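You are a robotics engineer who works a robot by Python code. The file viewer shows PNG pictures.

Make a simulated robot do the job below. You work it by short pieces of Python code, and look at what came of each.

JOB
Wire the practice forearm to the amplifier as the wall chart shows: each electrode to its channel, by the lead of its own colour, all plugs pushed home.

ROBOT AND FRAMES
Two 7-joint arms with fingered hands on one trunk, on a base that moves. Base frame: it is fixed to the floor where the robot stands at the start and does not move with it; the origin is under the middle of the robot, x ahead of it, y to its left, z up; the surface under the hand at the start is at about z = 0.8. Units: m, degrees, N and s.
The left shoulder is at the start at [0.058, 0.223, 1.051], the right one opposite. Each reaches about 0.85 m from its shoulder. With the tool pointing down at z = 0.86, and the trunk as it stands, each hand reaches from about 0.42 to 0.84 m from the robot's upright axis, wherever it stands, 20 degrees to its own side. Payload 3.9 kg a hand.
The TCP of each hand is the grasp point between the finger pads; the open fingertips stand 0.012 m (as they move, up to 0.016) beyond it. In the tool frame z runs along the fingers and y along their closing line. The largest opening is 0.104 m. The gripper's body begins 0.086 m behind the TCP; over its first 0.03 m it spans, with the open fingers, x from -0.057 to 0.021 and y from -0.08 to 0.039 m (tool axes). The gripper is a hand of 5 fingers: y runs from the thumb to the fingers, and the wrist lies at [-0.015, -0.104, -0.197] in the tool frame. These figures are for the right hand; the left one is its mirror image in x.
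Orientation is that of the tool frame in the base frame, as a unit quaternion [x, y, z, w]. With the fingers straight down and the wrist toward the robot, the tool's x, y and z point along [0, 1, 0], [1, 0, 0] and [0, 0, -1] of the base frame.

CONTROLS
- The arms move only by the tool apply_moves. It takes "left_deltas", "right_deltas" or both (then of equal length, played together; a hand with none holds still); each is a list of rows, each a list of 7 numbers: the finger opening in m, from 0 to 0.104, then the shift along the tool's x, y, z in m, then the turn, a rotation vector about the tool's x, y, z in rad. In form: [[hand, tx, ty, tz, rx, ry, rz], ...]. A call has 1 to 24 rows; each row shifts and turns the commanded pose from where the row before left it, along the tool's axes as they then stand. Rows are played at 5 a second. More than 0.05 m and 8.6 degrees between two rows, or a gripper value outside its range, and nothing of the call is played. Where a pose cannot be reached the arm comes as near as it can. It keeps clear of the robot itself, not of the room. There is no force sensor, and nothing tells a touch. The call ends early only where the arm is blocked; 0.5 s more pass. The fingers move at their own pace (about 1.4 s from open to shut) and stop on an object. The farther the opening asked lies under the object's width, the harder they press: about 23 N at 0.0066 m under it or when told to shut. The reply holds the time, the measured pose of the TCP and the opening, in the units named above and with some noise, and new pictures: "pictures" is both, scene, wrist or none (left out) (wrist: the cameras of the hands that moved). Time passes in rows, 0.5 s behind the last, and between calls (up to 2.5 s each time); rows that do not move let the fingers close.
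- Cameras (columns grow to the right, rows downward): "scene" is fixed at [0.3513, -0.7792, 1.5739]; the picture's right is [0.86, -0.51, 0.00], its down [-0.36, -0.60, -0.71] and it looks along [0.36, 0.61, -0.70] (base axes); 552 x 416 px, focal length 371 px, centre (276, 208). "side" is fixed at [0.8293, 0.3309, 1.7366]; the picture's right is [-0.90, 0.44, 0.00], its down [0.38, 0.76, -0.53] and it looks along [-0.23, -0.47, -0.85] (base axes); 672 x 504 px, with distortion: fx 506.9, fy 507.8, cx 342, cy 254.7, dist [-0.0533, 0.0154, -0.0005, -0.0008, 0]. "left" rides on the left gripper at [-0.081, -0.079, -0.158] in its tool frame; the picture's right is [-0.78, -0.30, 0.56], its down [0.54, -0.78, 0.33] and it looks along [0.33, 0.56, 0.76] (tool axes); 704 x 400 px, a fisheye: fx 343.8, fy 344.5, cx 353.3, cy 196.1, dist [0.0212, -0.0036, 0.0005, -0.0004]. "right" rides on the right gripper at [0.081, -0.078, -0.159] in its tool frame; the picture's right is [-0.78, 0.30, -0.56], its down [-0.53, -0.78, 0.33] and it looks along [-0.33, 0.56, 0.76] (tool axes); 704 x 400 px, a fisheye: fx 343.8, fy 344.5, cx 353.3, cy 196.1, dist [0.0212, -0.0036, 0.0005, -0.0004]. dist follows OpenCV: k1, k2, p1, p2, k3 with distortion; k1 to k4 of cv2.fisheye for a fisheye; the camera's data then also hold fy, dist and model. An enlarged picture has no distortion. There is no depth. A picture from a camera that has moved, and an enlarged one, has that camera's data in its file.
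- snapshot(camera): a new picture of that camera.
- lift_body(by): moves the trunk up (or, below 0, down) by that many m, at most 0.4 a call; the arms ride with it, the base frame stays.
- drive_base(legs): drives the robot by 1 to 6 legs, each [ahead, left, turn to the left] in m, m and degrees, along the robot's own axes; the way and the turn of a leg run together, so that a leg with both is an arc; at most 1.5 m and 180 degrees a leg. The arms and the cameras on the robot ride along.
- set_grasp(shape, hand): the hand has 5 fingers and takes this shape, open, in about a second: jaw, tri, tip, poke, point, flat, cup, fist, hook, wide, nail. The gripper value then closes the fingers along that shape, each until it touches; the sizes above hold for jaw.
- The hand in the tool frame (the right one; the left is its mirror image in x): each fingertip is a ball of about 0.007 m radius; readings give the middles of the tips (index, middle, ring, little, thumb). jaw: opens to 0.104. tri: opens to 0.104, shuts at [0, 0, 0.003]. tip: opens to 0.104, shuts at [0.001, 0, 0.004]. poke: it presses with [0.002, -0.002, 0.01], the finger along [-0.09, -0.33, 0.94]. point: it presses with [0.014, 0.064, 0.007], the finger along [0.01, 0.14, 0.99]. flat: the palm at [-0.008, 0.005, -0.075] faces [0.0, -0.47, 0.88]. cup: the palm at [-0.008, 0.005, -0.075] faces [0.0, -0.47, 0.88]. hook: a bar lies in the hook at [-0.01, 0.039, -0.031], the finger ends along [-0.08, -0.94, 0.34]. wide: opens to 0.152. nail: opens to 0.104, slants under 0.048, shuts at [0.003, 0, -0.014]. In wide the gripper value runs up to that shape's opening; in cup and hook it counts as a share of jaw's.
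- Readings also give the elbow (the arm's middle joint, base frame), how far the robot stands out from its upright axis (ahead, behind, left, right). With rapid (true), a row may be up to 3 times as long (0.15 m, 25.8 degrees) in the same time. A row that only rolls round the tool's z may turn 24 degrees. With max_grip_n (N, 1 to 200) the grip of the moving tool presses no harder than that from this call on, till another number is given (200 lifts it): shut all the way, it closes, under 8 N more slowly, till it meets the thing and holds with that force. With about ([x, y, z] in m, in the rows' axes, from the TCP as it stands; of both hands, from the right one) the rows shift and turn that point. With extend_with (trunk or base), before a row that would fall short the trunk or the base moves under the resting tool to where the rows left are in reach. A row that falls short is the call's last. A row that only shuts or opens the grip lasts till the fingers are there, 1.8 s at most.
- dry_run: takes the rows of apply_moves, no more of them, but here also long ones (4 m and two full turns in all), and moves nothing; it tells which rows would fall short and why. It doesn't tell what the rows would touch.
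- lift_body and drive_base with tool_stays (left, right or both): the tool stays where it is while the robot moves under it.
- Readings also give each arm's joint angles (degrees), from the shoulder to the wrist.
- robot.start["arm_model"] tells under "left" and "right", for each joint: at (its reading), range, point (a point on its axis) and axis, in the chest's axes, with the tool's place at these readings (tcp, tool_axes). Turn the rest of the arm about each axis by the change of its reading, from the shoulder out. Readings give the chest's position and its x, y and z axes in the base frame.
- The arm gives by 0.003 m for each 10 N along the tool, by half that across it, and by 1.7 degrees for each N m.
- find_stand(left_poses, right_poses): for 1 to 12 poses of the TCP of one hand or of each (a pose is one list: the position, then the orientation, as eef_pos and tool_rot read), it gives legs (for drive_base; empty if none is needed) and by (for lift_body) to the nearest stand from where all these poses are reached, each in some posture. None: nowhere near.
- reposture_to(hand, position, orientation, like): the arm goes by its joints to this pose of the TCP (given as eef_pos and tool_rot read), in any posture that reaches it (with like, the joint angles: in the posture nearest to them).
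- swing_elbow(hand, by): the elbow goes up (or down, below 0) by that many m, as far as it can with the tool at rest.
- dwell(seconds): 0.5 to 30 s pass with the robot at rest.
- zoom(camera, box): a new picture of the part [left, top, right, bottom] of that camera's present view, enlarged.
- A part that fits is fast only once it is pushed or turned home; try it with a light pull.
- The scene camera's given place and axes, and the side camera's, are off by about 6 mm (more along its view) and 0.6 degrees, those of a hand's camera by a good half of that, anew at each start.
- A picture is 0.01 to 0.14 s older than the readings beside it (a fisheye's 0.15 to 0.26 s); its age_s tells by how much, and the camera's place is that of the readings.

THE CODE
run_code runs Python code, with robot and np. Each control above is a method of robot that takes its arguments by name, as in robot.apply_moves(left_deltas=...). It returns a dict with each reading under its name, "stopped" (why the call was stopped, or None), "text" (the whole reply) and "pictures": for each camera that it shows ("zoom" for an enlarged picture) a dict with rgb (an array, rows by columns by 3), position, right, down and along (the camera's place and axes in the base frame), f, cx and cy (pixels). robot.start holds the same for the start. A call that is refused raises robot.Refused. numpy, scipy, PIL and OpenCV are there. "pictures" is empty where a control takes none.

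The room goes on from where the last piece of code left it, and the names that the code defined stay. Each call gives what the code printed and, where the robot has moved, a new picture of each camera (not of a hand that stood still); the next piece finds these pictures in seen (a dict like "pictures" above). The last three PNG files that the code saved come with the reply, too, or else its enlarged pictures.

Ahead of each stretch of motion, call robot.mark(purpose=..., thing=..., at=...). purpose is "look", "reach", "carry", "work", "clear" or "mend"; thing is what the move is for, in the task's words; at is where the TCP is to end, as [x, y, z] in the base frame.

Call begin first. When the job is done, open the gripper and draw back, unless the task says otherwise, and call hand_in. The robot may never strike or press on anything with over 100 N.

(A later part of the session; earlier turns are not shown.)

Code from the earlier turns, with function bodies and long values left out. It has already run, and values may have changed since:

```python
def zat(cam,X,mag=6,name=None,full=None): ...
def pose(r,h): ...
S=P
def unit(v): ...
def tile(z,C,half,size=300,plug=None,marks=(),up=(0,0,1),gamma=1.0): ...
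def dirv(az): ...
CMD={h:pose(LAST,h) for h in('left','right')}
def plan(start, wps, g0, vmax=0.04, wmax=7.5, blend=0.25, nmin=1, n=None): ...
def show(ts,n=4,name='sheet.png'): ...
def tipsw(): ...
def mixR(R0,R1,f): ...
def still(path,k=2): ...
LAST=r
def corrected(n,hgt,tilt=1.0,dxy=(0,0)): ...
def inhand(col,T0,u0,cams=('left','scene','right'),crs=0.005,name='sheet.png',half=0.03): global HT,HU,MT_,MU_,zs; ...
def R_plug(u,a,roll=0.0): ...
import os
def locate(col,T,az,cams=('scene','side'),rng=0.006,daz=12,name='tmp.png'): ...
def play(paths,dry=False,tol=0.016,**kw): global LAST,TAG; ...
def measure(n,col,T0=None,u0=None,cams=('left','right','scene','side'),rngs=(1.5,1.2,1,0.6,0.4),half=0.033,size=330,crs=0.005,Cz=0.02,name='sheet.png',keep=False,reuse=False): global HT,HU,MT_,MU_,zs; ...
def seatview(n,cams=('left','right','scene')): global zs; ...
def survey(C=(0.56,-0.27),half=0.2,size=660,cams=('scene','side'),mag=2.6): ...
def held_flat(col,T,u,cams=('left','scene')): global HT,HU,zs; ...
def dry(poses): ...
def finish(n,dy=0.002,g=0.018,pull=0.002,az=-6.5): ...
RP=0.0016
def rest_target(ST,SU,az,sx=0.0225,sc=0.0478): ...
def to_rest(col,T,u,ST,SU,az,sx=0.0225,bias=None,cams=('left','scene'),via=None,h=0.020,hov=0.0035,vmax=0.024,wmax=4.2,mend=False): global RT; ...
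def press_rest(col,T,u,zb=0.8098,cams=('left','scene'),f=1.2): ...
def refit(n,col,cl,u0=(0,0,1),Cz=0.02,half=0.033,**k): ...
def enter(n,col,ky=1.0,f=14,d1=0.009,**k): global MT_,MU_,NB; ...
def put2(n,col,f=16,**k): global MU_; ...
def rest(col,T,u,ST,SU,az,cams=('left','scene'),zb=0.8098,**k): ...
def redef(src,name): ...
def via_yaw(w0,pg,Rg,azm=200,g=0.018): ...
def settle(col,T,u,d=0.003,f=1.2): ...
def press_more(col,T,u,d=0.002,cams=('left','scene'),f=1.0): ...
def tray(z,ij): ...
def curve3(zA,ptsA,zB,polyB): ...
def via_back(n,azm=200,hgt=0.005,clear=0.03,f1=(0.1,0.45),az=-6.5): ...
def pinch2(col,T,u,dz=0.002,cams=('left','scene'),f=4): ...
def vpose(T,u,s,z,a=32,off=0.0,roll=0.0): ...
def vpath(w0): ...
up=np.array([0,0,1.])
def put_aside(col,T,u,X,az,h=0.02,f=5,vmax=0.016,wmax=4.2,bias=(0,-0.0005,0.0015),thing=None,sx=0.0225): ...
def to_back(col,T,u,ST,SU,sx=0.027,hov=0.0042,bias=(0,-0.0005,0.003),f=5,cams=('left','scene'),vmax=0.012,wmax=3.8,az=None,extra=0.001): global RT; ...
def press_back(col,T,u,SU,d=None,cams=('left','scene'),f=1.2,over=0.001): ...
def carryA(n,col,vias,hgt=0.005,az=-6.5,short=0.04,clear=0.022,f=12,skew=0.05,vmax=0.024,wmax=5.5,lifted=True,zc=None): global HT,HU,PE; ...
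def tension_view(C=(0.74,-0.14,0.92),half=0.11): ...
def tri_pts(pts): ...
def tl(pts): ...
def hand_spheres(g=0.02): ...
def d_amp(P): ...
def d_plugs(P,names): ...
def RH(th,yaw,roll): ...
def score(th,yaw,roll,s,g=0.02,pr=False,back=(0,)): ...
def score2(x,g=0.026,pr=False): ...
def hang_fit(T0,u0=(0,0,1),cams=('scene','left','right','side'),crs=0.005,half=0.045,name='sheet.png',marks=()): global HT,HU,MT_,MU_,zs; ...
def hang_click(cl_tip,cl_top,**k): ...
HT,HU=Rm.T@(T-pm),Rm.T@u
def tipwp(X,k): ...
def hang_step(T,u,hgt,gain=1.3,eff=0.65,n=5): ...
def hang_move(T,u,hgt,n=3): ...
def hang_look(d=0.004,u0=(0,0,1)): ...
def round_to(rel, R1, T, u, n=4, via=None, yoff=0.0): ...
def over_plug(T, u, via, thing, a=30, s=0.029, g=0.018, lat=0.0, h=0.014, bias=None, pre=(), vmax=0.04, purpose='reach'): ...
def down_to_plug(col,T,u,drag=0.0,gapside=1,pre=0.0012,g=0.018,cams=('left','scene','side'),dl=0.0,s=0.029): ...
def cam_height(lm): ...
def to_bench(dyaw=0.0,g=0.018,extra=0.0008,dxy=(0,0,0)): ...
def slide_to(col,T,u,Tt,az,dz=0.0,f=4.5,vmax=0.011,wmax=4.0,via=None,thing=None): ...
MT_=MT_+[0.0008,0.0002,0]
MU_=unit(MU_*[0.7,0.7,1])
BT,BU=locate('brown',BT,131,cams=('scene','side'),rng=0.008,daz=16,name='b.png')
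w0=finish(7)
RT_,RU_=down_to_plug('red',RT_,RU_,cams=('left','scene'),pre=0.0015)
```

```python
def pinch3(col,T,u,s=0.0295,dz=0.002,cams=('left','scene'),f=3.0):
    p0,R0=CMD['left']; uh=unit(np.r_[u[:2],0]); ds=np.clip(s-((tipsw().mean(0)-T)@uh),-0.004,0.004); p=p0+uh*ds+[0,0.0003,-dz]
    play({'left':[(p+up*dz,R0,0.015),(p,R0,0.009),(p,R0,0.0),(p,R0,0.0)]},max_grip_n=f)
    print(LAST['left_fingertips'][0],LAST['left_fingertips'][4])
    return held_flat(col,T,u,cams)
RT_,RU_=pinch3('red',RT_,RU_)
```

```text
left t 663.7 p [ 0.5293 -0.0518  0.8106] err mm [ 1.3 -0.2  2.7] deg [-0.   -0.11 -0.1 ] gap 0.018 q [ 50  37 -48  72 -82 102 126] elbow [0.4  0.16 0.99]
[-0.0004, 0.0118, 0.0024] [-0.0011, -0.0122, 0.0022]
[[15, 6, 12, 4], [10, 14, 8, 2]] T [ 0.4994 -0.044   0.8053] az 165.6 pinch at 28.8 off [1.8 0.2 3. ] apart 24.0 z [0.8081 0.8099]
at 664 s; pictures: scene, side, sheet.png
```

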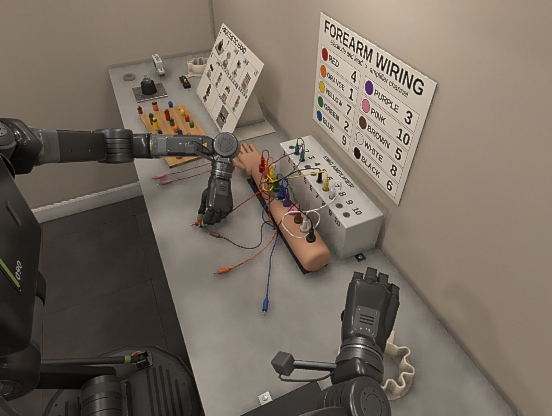

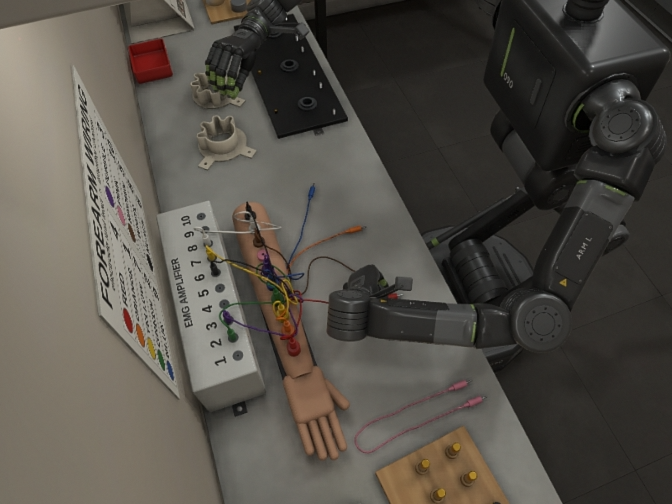

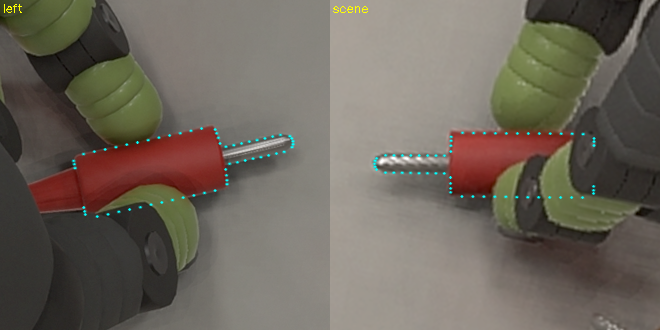

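```python
RT_,RU_=to_rest('red',RT_,RU_,BT,BU,190,sx=0.0225,h=0.021,vmax=0.016,wmax=5.0,f=2.5,bias=(0.002,0.001,0.0003))
```

```text
left t 665.9 p [ 0.5222 -0.1096  0.8184] err mm [0.8 3.3 0.2] deg [ 0.5  -0.22 -0.18] gap 0.0 q [ 40  45 -44 100 -94  75 154] elbow [0.35 0.21 0.98]
Traceback (most recent call last):
  File "code326", line 1, in <module>
    RT_,RU_=to_rest('red',RT_,RU_,BT,BU,190,sx=0.0225,h=0.021,vmax=0.016,wmax=5.0,f=2.5,bias=(0.002,0.001,0.0003))
            ~~~~~~~^^^^^^^^^^^^^^^^^^^^^^^^^^^^^^^^^^^^^^^^^^^^^^^^^^^^^^^^^^^^^^^^^^^^^^^^^^^^^^^^^^^^^^^^^^^^^^^
RuntimeError: plug lost
at 666 s; pictures: scene, left, side
```

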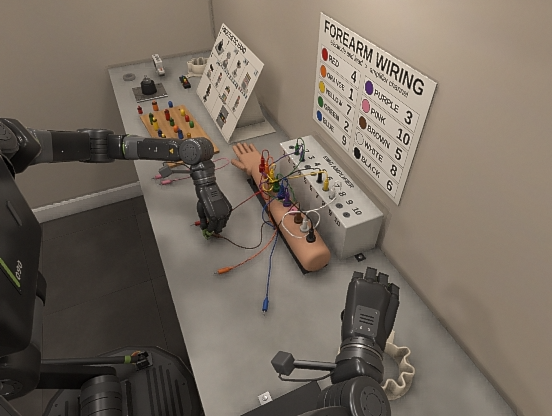

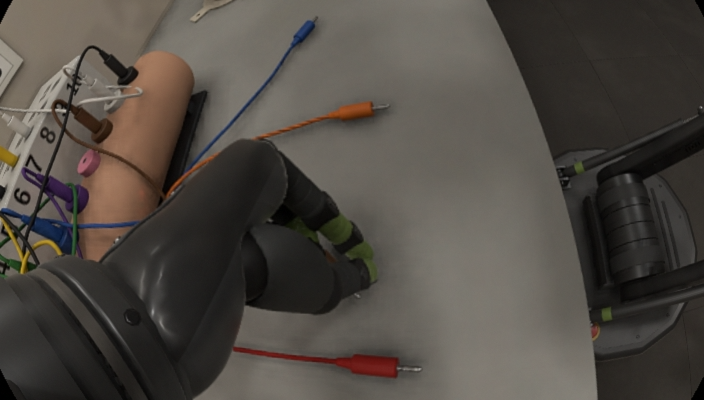

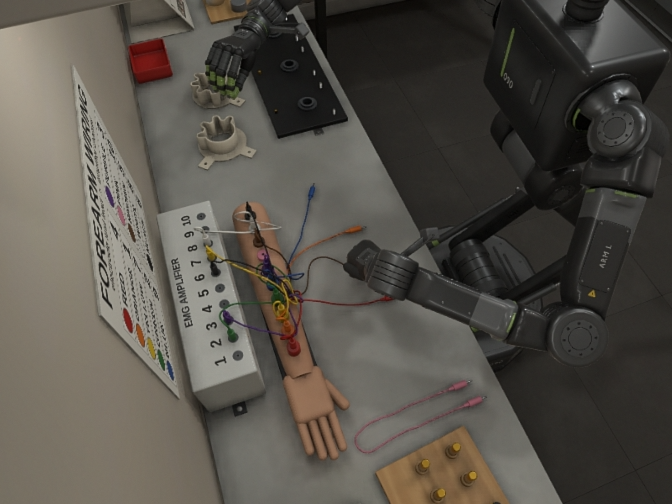

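```python
RT_,RU_=locate('red',np.array([0.499,-0.046]),168,cams=('scene','left'),rng=0.010,daz=16,name='r.png')
survey(np.array([0.54,-0.08,0.805]),0.09)
```

```text
lying red tip [ 0.499  -0.0443  0.8056] az 167.6 score 1.05 [[7, 16, 7, 4], [11, 8, 5, 1]] [0.1, 1.6]
at 666 s; pictures: r.png, sheet.png
```

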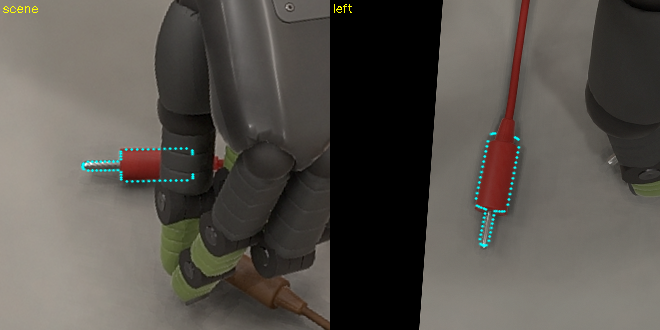

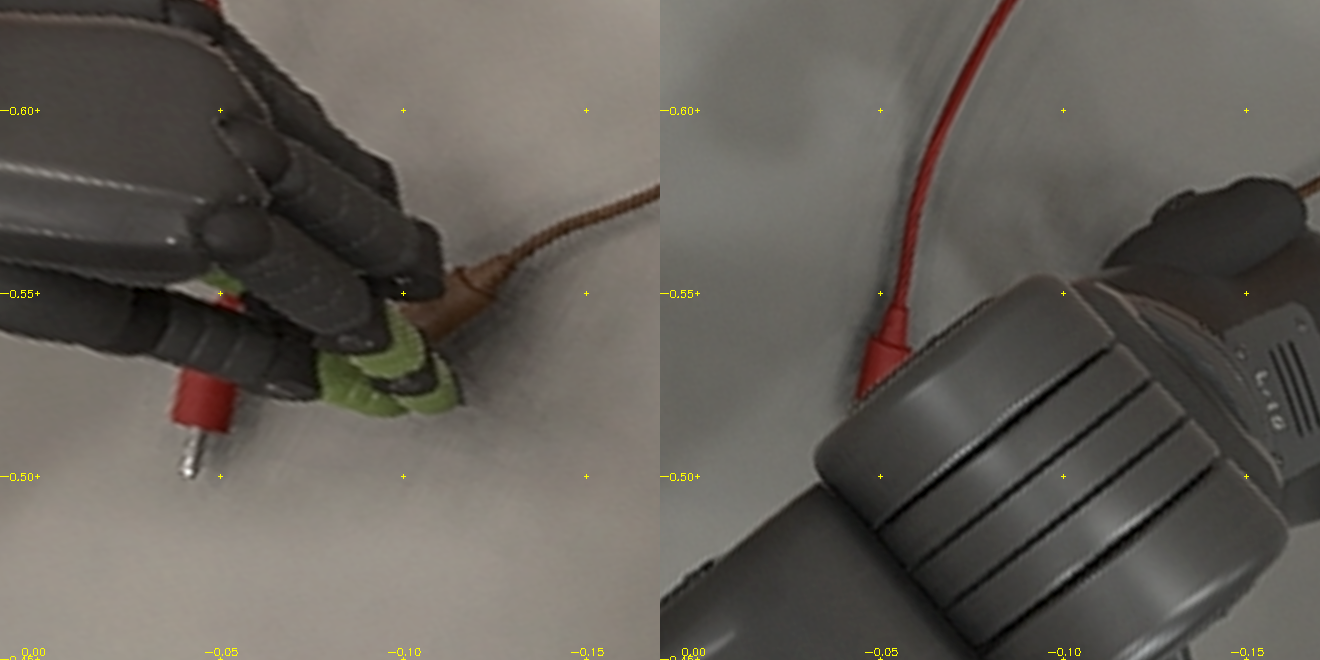

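```python
p0,R0=CMD['left']
over_plug(RT_,RU_,[(p0+[0.001,0.012,0.016],0.2)],'red plug',a=31,bias=(0.0024,0.0018,0.0),h=0.010,purpose='mend',s=0.030,vmax=0.03)
RT_,RU_=down_to_plug('red',RT_,RU_,cams=('left','scene'),pre=0.0008,s=0.031)
os.rename('sheet.png','d.png')
RT_,RU_=pinch3('red',RT_,RU_,f=4.0,dz=0.002)
```

```text
DRY 8 every row is in reach
left fingertips at the last pose, as now bent (base frame): [[0.525, -0.056, 0.804], [0.563, -0.057, 0.847], [0.581, -0.059, 0.846], [0.593, -0.061, 0.845], [0.529, -0.045, 0.805]]
left t 667.6 p [ 0.5301 -0.0507  0.8202] err mm [ 2.   3.  -1.3] deg [ 0.44 -0.16 -0.14] gap 0.0138 q [ 52  38 -49  73 -81 102 127] elbow [0.4  0.17 0.99]
tips [0.8158 0.8182] lateral [ 14.2 -17. ] along [29.9 30.2]
left t 668.9 p [ 0.5307 -0.0526  0.8123] err mm [1.9 2.7 0. ] deg [ 0.32 -0.26 -0.12] gap 0.0159 q [ 51  37 -49  72 -81 102 126] elbow [0.4  0.16 0.99]
[-0.001, 0.0152, 0.004] [0.0002, -0.0164, 0.0034] [0.8085 0.8102]
lying red tip [ 0.4991 -0.0436  0.8052] az 167.0 score 1.48 [[17, 7, 9, 3], [11, 13, 8, 3]] [0.7, 0.0]
lateral [ 17.  -14.6] along [30.1 31.1] 
left t 670.4 p [ 0.5292 -0.0529  0.8116] err mm [1.5 1.8 1.3] deg [ 0.25 -0.14  0.03] gap 0.0159 q [ 51  37 -49  72 -81 101 126] elbow [0.4  0.16 0.99]
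[-0.0005, 0.0105, 0.0028] [-0.0003, -0.0122, 0.0016]
[[12, 7, 12, 4], [10, 14, 8, 3]] T [ 0.4988 -0.0441  0.8053] az 163.6 pinch at 30.5 off [1.5 0.3 2.5] apart 22.7 z [0.8089 0.8111]
at 670 s; pictures: scene, left, side, d.png, sheet.png
```

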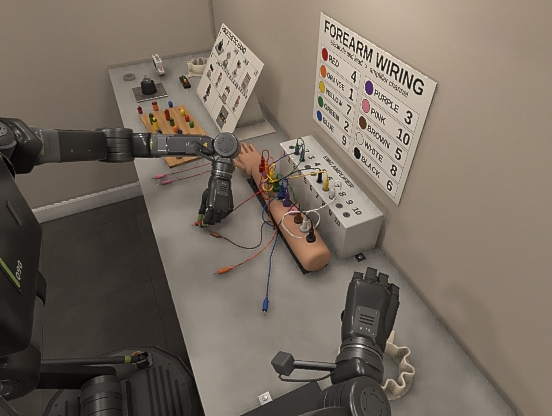

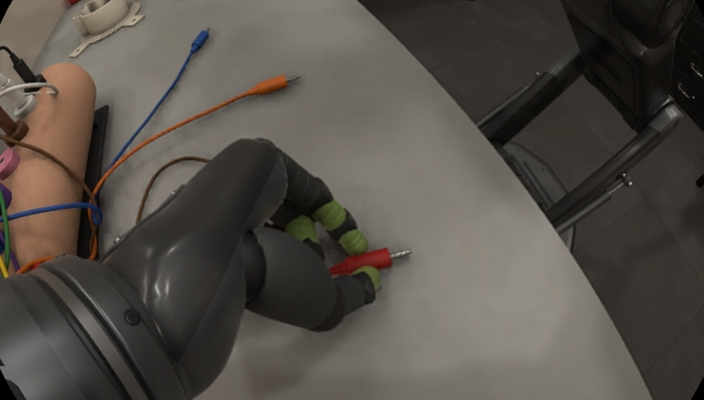

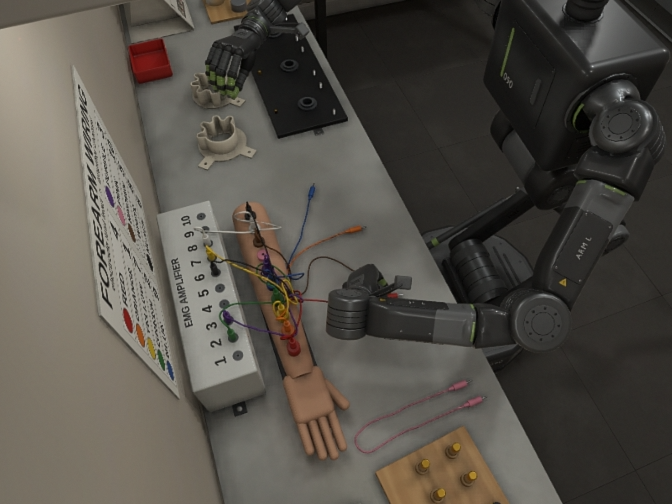

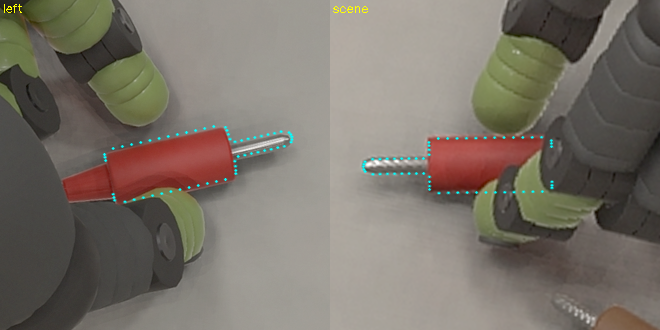

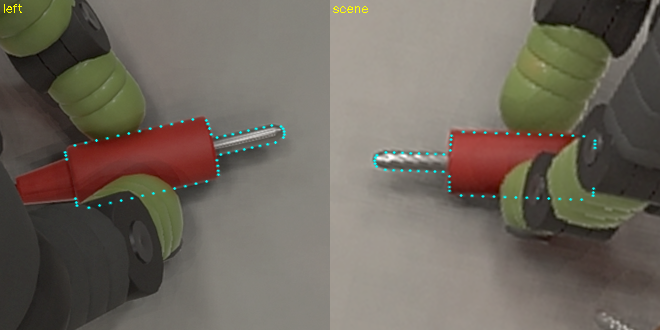

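```python
p0,R0=CMD['left']
play({'left':[(p0+np.array([0,0.0004,-0.0025])*k,R0,0.0) for k in (0.6,1,1)]},max_grip_n=3.0)
print(LAST['left_fingertips'][0],LAST['left_fingertips'][4])
RT_,RU_=held_flat('red',RT_,RU_)
```

```text
left t 671.1 p [ 0.5295 -0.053   0.8117] err mm [1.8 1.3 3.9] deg [ 0.19 -0.36 -0.1 ] gap 0.0131 q [ 51  37 -49  72 -81 101 126] elbow [0.4  0.16 0.99]
[-0.0005, 0.0105, 0.0028] [-0.0008, -0.0113, 0.0035]
[[16, 7, 12, 3], [10, 16, 8, 4]] T [ 0.4988 -0.044   0.8053] az 163.8 pinch at 30.2 off [2.  0.4 3.4] apart 21.8 z [0.809  0.8097]
at 671 s; pictures: scene, side, sheet.png
```

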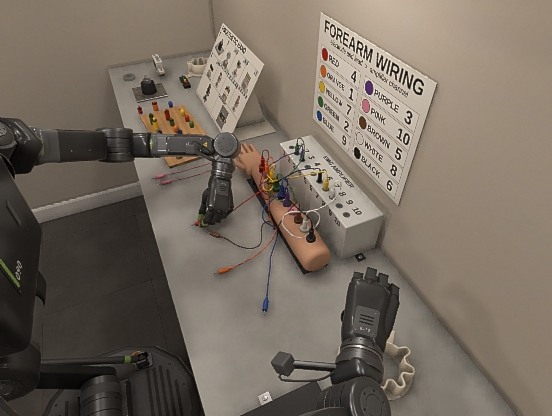

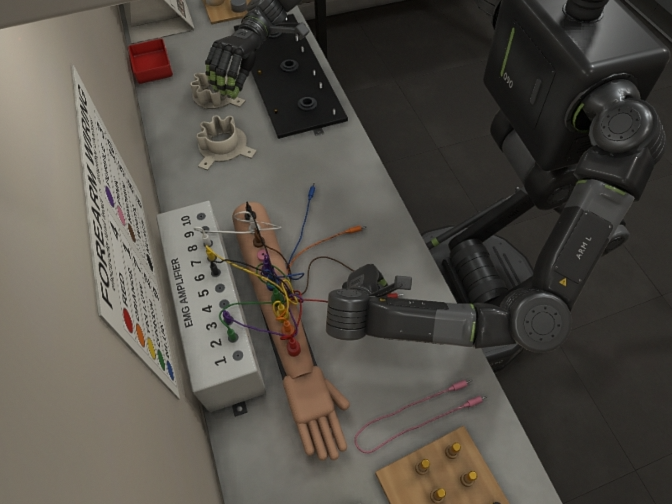

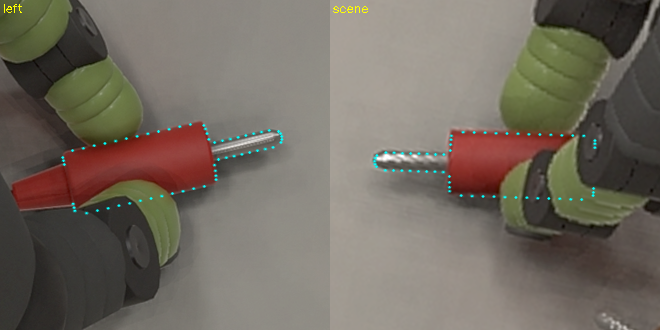

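```python
RT_,RU_=to_rest('red',RT_,RU_,BT,BU,190,sx=0.0225,h=0.022,vmax=0.017,wmax=5.5,f=3.5,bias=(0.0008,0.0033,0.0003))
```

```text
left t 673.3 p [ 0.5238 -0.1124  0.8189] err mm [ 0.4  2.6 -0.6] deg [ 0.37 -0.08 -0.32] gap 0.0119 q [ 41  46 -44 100 -94  73 155] elbow [0.35 0.21 0.98]
[[14, 6, 11, 5], [12, 14, 2, 0]] voff [0.6, 0.0]
in hand [-24.1  -0.6  22.8] [ 0.863  0.031 -0.504] lean 30.3 pinch at 30.3 off [2.7 0.7 4.6] tips apart 21.8
relief off target [-0.9 -0.5  1.2] pitch 14.2 az 191.7
at 673 s; pictures: scene, left, side, sheet.png
```

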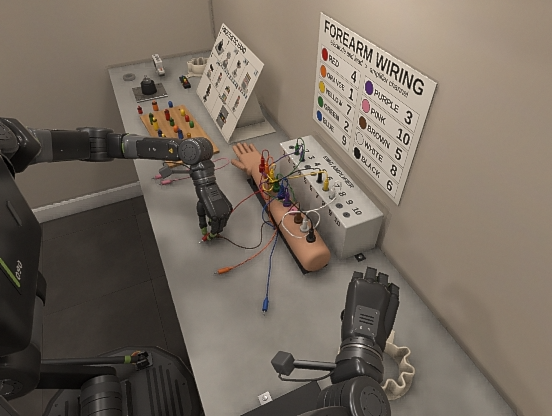

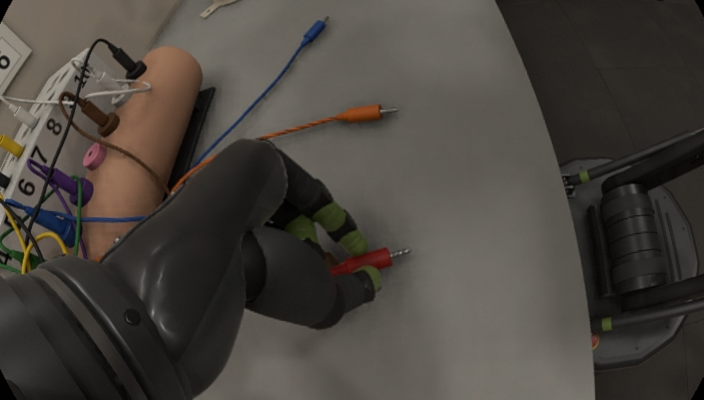

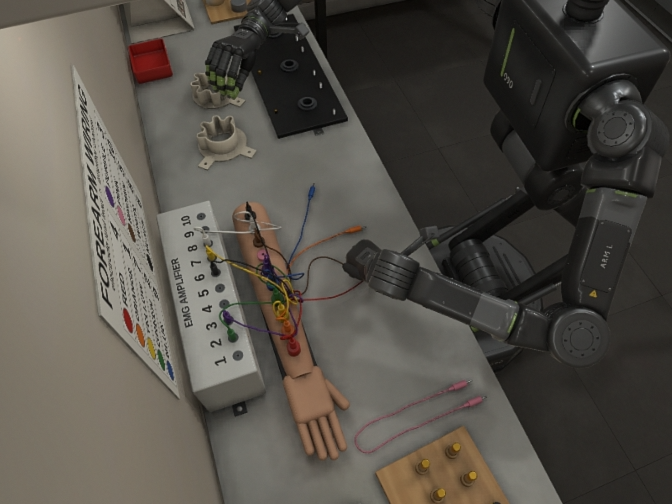

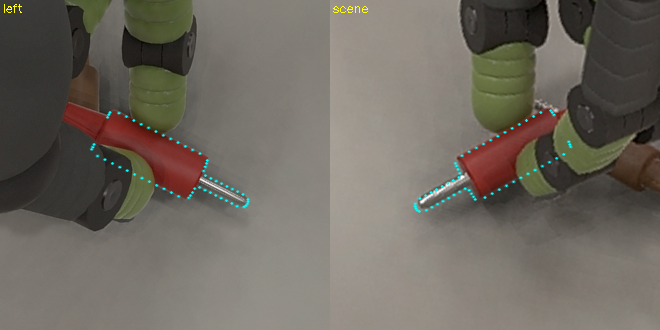

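```python
RT_,RU_=press_rest('red',RT_,RU_,zb=0.8092)
```

```text
down 7.9
left t 674.7 p [ 0.5251 -0.1126  0.8121] err mm [1.1 2.  0.5] deg [ 0.25 -0.33  0.27] gap 0.0083 q [ 40  45 -45  99 -94  72 155] elbow [0.35 0.21 0.98]
[-0.0007, 0.0123, 0.005] [0.0001, -0.0125, 0.0028] z [0.807  0.8098]
[[17, 8, 12, 5], [12, 9, 8, 4]] voff [1.2, 0.0]
in hand [-25.4  -2.4  19.1] [ 0.847  0.07  -0.527] lean 31.9 pinch at 29.4 off [-0.2 -0.2 -0.3] tips apart 24.9
pitch 15.7, heights [4.4, 8.9, 13.1]
at 675 s; pictures: scene, left, side, sheet.png
```

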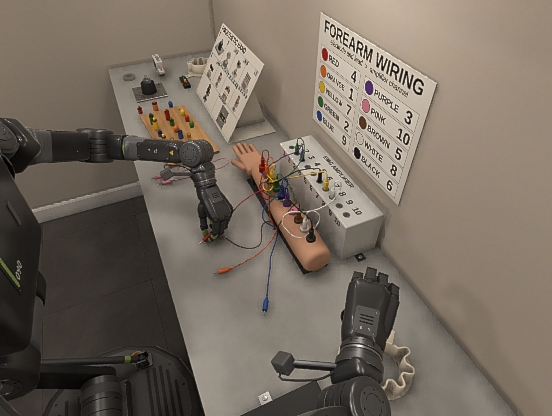

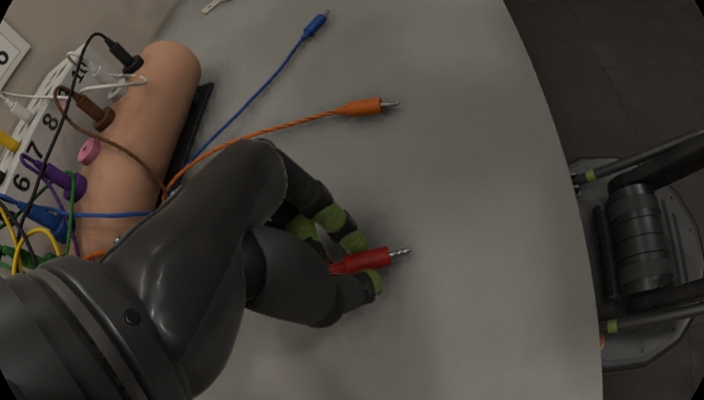

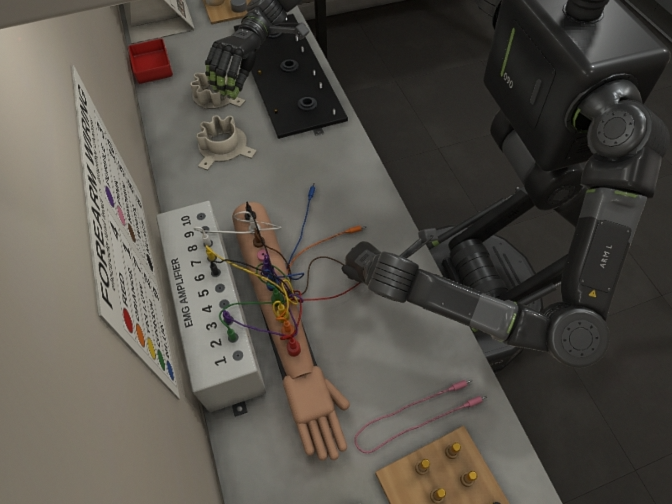

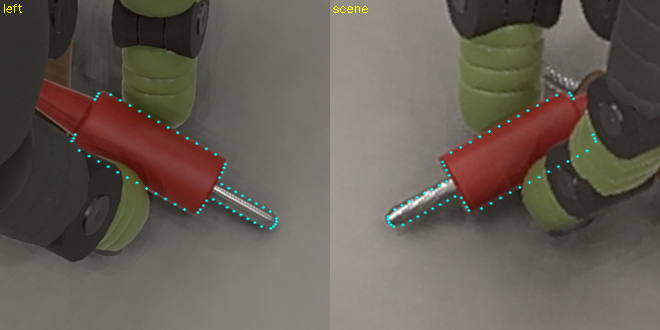

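```python
p0,R0=CMD['left']; fw_=dirv(-6.5)
front=S[4]-fw_*0.15+[0,-0.025,0.072]; m=p0+(front-p0)*0.4; m[2]=p0[2]+0.014+(front[2]-p0[2]-0.014)*0.65
carryA(4,'red',[(m,0.45),(front,1.0)],short=0.035,clear=0.028,lifted=False,vmax=0.028,wmax=6)
p,R=pose(LAST,'left'); RT_,RU_=inhand('red',p+R@HT,R@HU,cams=('left','scene','right'),crs=0.005,name='in.png')
C=S[4]+[-0.06,0.0,0.0]
show([tile(zat(c,C,3.0),C,0.12,440,gamma=0.8) for c in ('scene','right','side')],3)
print('tip-hole',((MT_-S[4])*1000).round(1),np.degrees(MU_[:2]).round(1))
```

```text
DRY 24 every row is in reach
left fingertips at the last pose, as now bent (base frame): [[0.836, -0.13, 0.932], [0.798, -0.108, 0.968], [0.799, -0.105, 0.986], [0.8, -0.103, 0.998], [0.839, -0.105, 0.933]]
left t 679.7 p [ 0.7991 -0.1137  0.9921] err mm [-0.1  1.   0.2] deg [ 0.17 -0.22 -0.24] gap 0.0108 q [  56   39  -40   84 -105   43   95] elbow [0.41 0.18 1.02]
22 [-0.001, 0.0106, 0.0036] [-0.0013, -0.0114, 0.0024]
[[16, 16, 12, 5], [0, 8, 0, 0], [4, 13, 8, 3]] voff [0.1, 0.0, 0.0]
in hand [-25.7   0.4  19.5] [ 0.878  0.032 -0.478] lean 28.5 pinch at 29.4 off [1.3 1.7 2.5] tips apart 22.0
tip-hole [-37.1   2.5  31.4] [3.2 0.6]
at 680 s; pictures: scene, left, side, in.png, sheet.png
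```

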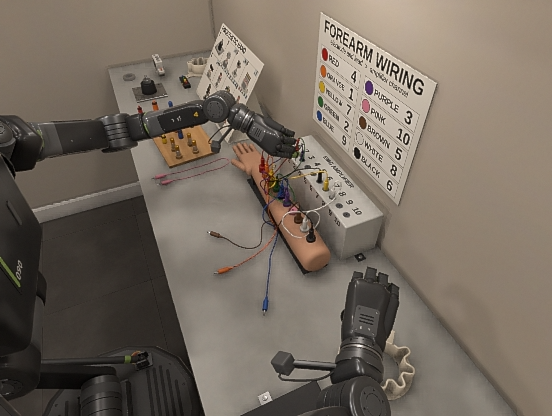

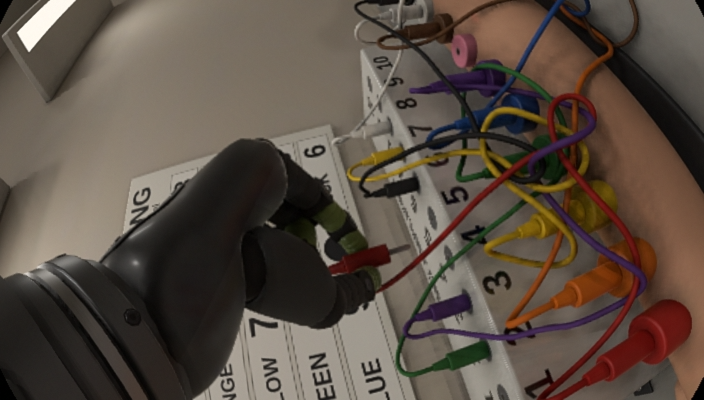

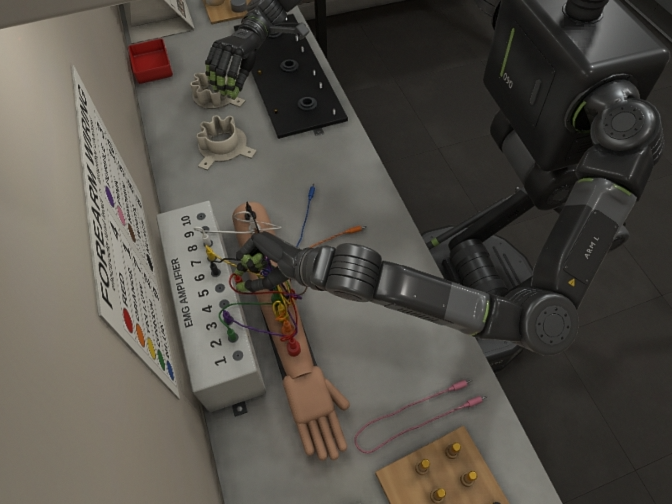

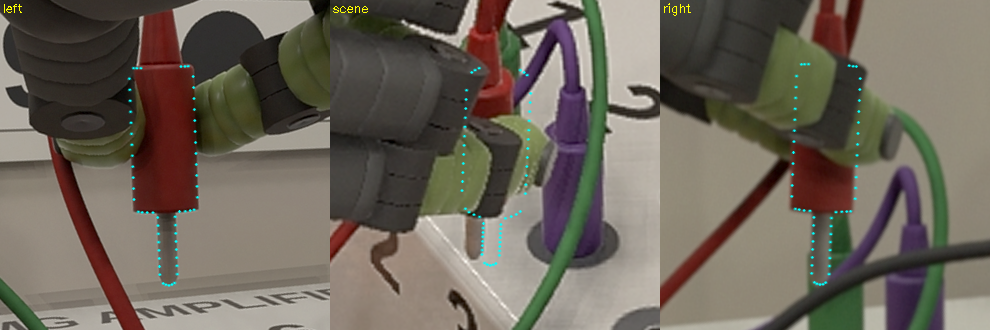

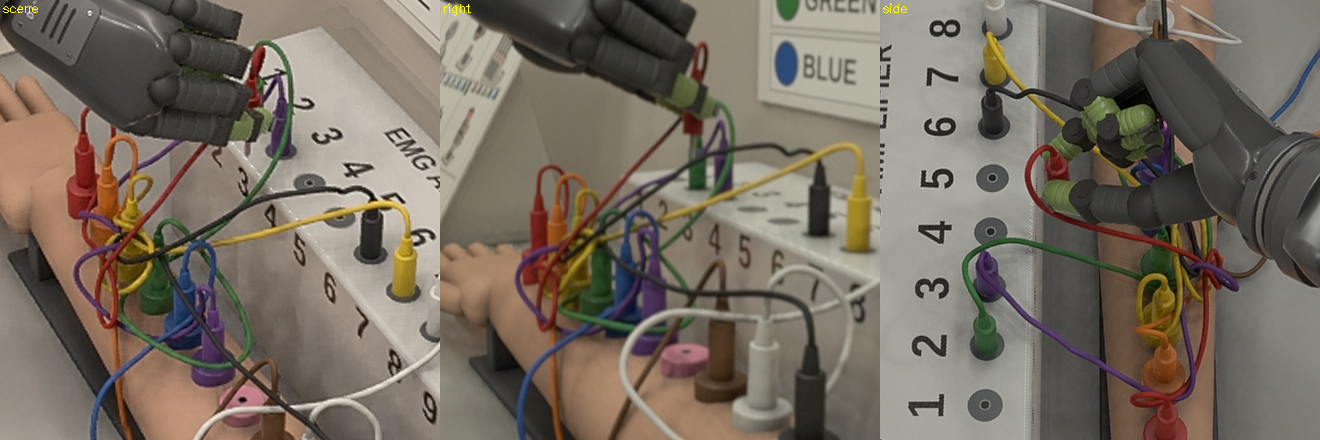

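```python
p1,R1=corrected(4,0.0035,tilt=0.7); p0,R0=CMD['left']
play({'left':still(plan((p0,R0),[(p0+(p1-p0)*[0.65,0.65,0.35],mixR(R0,R1,0.6)),(p1,R1)],0.0,vmax=0.016,wmax=5),1)},hold=True)
print(LAST['left_fingertips'][0],LAST['left_fingertips'][4])
T,u=measure(4,'red',crs=0.003)
```

```text
left t 681.1 p [ 0.8353 -0.1165  0.9654] err mm [0.2 0.9 1.4] deg [ 0.44 -0.38  0.02] gap 0.0107 q [  57   34  -40   72 -101   40   83] elbow [0.42 0.15 1.01]
[-0.001, 0.0106, 0.0036] [-0.0013, -0.0114, 0.0024]
L [-0.5 -0.4 -1.3] 0.28 0.22  | R [ 1.3 -1.  -0.2] 0.27 0.25 NO | 
inliers [[16, 11, 11, 4], [3, 14, 8, 5], [4, 9, 0, 5], [10, 0, 2, 0]] voff [0.15, 0.9, 0.1, 0.07]
in hand lean 28.0 skew -0.6 pinch at 29.8 out -1.9 | TIP-HOLE mm [-1.87  1.21  5.08] tilt deg [1.5 2.2] tool-CMD [-0.5  0.6  0.9]
at 681 s; pictures: scene, left, side, sheet.png
```

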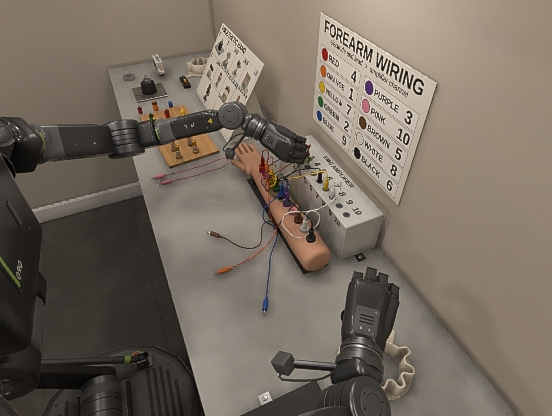

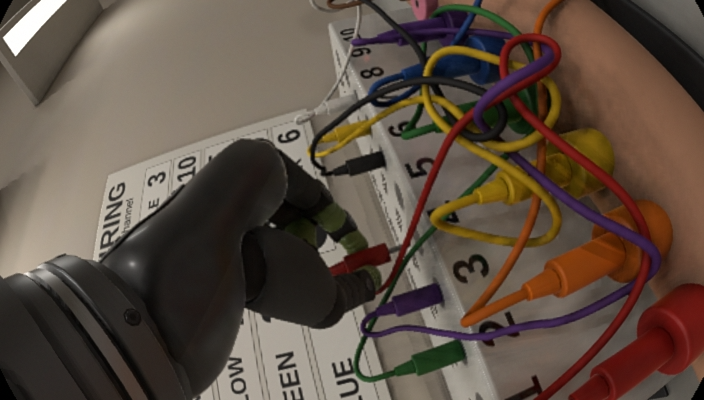

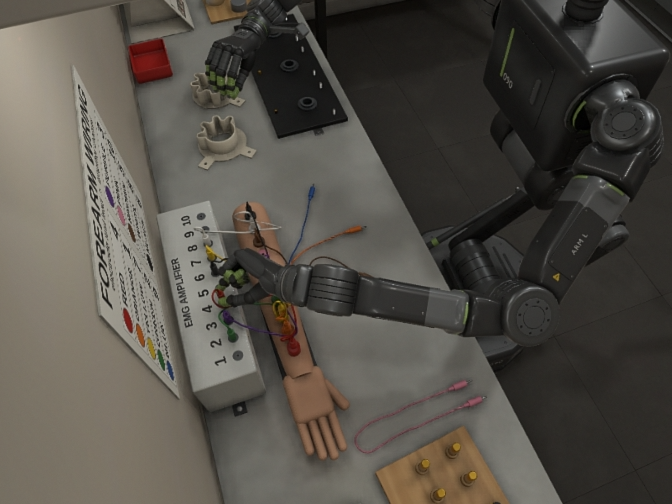

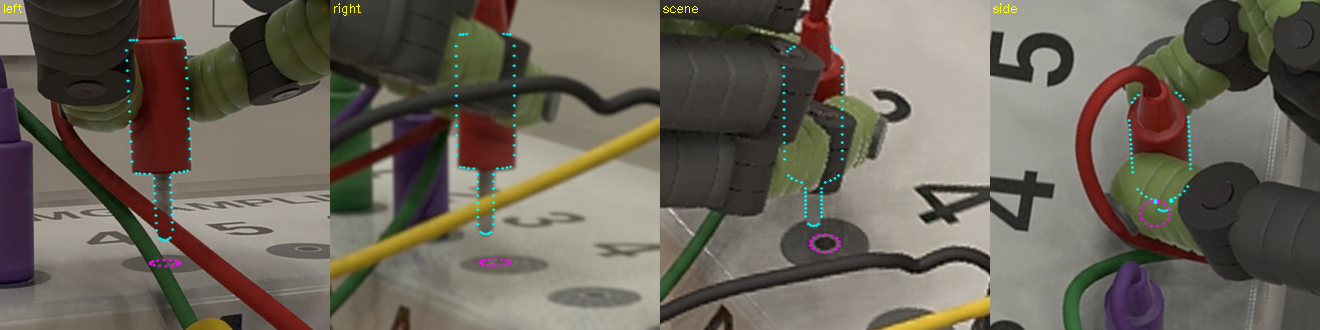

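```python
put2(4,'red',f=16,defl=0.0105)
```

```text
left t 683.2 p [ 0.8375 -0.1184  0.9529] err mm [ 1.2 -0.1  3. ] deg [ 0.47 -0.32 -0.07] gap 0.0101 q [  57   34  -41   71 -102   39   81] elbow [0.42 0.14 1.01]
[-0.001   0.0106  0.0036] [-0.0009 -0.0099  0.0025] apart 20.5
L [0.6 0.8 0.8] 0.21 0.21 NO | R [ 1.4 -1.7 -2.4] 0.20 0.20 NO | 
inliers [[15, 6, 3, 2], [2, 15, 6, 5], [3, 1, 3, 4], [2, 0, 1, 0]] voff [0.93, 0.68, 0.05, 0.04]
in hand lean 30.1 skew -1.9 pinch at 29.8 out -1.6 | TIP-HOLE mm [ 1.56 -0.81 -7.99] tilt deg [-1.4  2.2] tool-CMD [-0.   0.4  2. ]
left t 684.7 p [ 0.8369 -0.1176  0.9428] err mm [ 0.1 -2.2  8.2] deg [ 0.07 -0.97 -0.14] gap 0.0085 q [  55   33  -40   70 -100   37   78] elbow [0.42 0.14 1.  ]
D 15.3 [-0.0013, 0.0119, 0.0043] [0.0012, -0.0098, 0.0026]
at 685 s; pictures: scene, left, side, sheet.png
```

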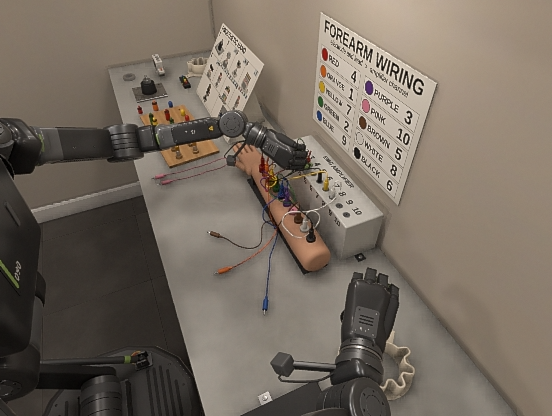

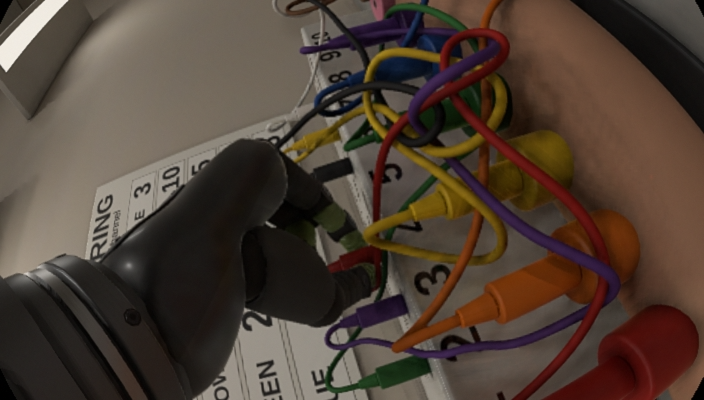

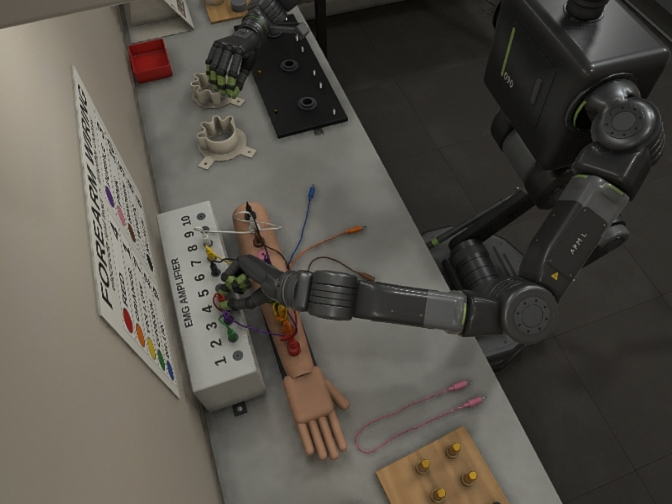

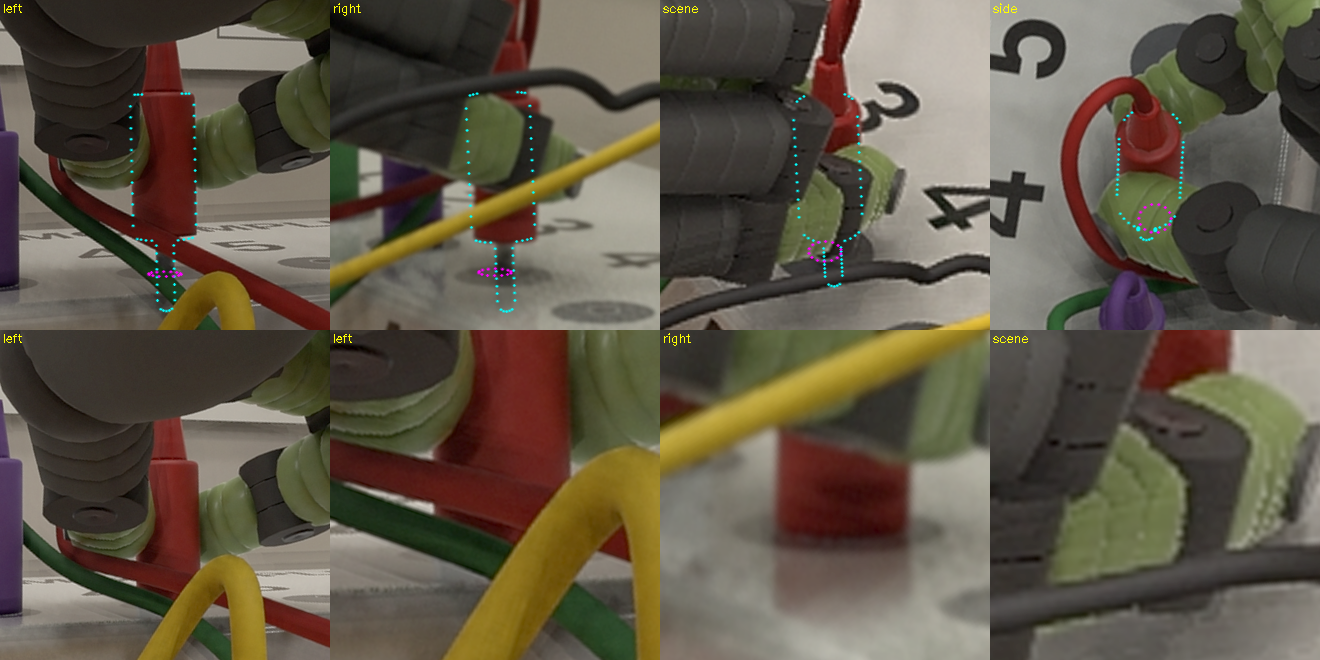

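```python
PA,PAU=locate('pink',np.array([0.473,0.172]),174,cams=('scene','side'),rng=0.006,daz=10,name='tmp.png')
PB,PBU=locate('pink',np.array([0.465,0.2105]),174,cams=('scene','side'),rng=0.006,daz=10,name='tmp.png'); os.remove('tmp.png')
survey(np.array([0.58,0.10,0.805]),0.2); os.rename('sheet.png','sv.png')
show([tile(zat(c,S[k],6),S[k]+[0,0,0.012],0.024,330,gamma=0.7) for c,k in (('right',4),('right',7),('right',6),('right',3))],4)
```

```text
lying pink tip [0.4733 0.1723 0.8054] az 173.9 score 1.41 [[6, 12, 5, 3], [24, 6, 13, 3]] [0.1, 0.1]
lying pink tip [0.4647 0.2104 0.8054] az 174.5 score 1.43 [[4, 13, 4, 4], [24, 6, 12, 3]] [0.1, 0.1]
at 685 s; pictures: sv.png, sheet.png
```

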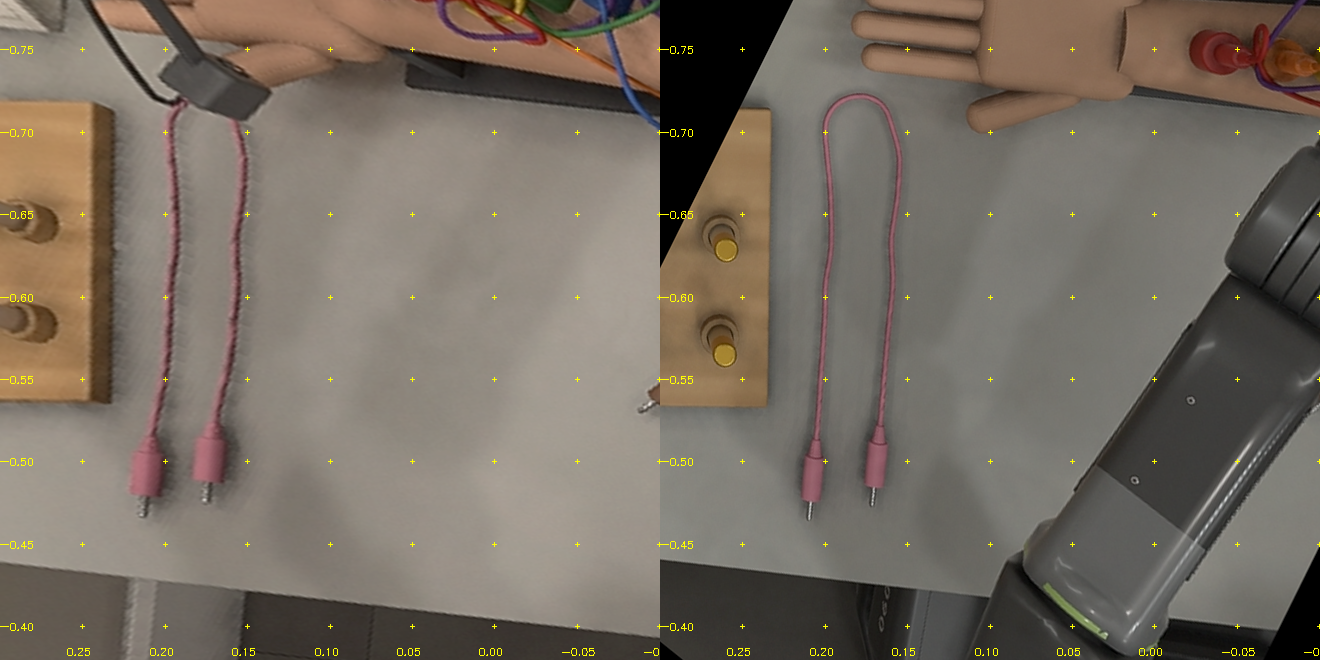

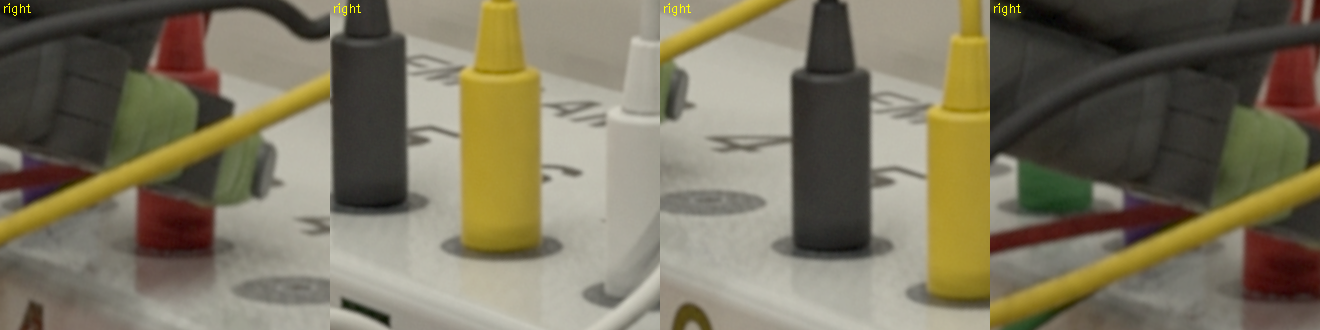

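```python
p0,R0=CMD['left']
mid=((0.70,-0.04,1.0),R0)
for (x,y_,az) in [(0.502,0.169,174),(0.494,0.2075,174),(0.53,0.16,150),(0.53,0.16,135),(0.477,0.192,239)]:
    print((x,y_,az)); Rg=RP(az,31)
    dry([mid,((0.58,0.08,0.92),mixR(R0,RP(174,31),0.7)),((x,y_,0.85),RP(174,31)),((x,y_,0.811),Rg)])
```

```text
(0.502, 0.169, 174)
Traceback (most recent call last):
  File "code336", line 4, in <module>
    print((x,y_,az)); Rg=RP(az,31)
                         ~~^^^^^^^
TypeError: 'float' object is not callable
at 685 s; pictures: none, as the robot has not moved
```

```python
RQ=lambda az,a=31: R_plug(-dirv(az),a,3)
for (x,y_,az) in [(0.502,0.169,174),(0.494,0.2075,174),(0.53,0.16,150),(0.53,0.16,135),(0.477,0.192,239)]:
    print((x,y_,az)); Rg=RQ(az)
    dry([mid,((0.58,0.08,0.92),mixR(R0,RQ(174),0.7)),((x,y_,0.85),RQ(174)),((x,y_,0.811),Rg)])
```

```text
(0.502, 0.169, 174)
every row is in reach

(0.494, 0.2075, 174)
every row is in reach

(0.53, 0.16, 150)
every row is in reach

(0.53, 0.16, 135)
every row is in reach

(0.477, 0.192, 239)
every row is in reach
at 685 s; pictures: scene, side
```

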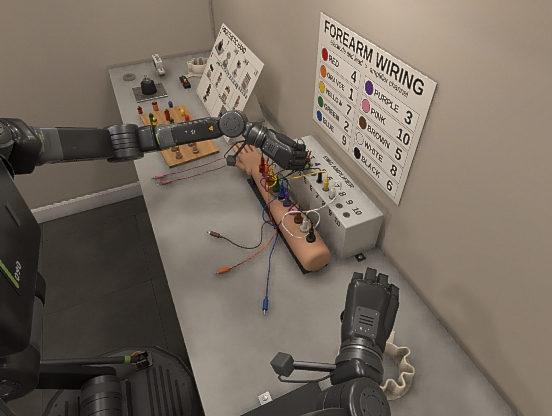

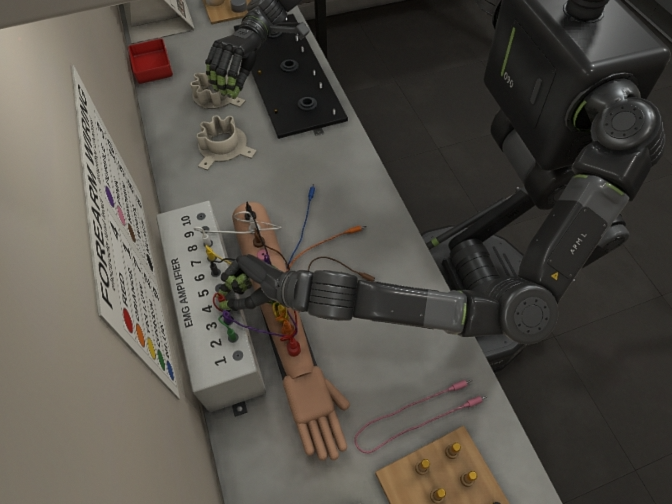

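```python
w0=finish(4)
over_plug(PA,PAU,[(w0[0],w0[1]),((0.725,-0.075,0.995),0.12),((0.565,0.085,0.925),0.7)],'pink plug',a=31,bias=(0.002,0.002,0.0),s=0.030)
show([tile(zat(c,S[k],6),S[k]+[0,0,0.012],0.024,330,gamma=0.7) for c,k in (('right',4),('scene',4),('right',7),('scene',7))],4)
```

```text
left t 686.4 p [ 0.8366 -0.1172  0.9437] err mm [-0.2  0.2  1.5] deg [ 0.47 -0.32 -0.07] gap 0.0191 q [  56   33  -41   71 -101   38   80] elbow [0.42 0.14 1.  ]
DRY 18 every row is in reach
left fingertips at the last pose, as now bent (base frame): [[0.501, 0.152, 0.803], [0.538, 0.167, 0.844], [0.556, 0.168, 0.843], [0.568, 0.168, 0.843], [0.506, 0.185, 0.806]]
left t 690.3 p [0.5034 0.1702 0.8252] err mm [ 0.   4.  -0.3] deg [ 0.28 -0.19 -0.06] gap 0.0199 q [ 47  62 -49  66 -71 106 105] elbow [0.33 0.27 1.05]
tips [0.8212 0.8233] lateral [ 14.7 -18.4] along [27.9 28.6]
at 690 s; pictures: scene, left, side, sheet.png
```

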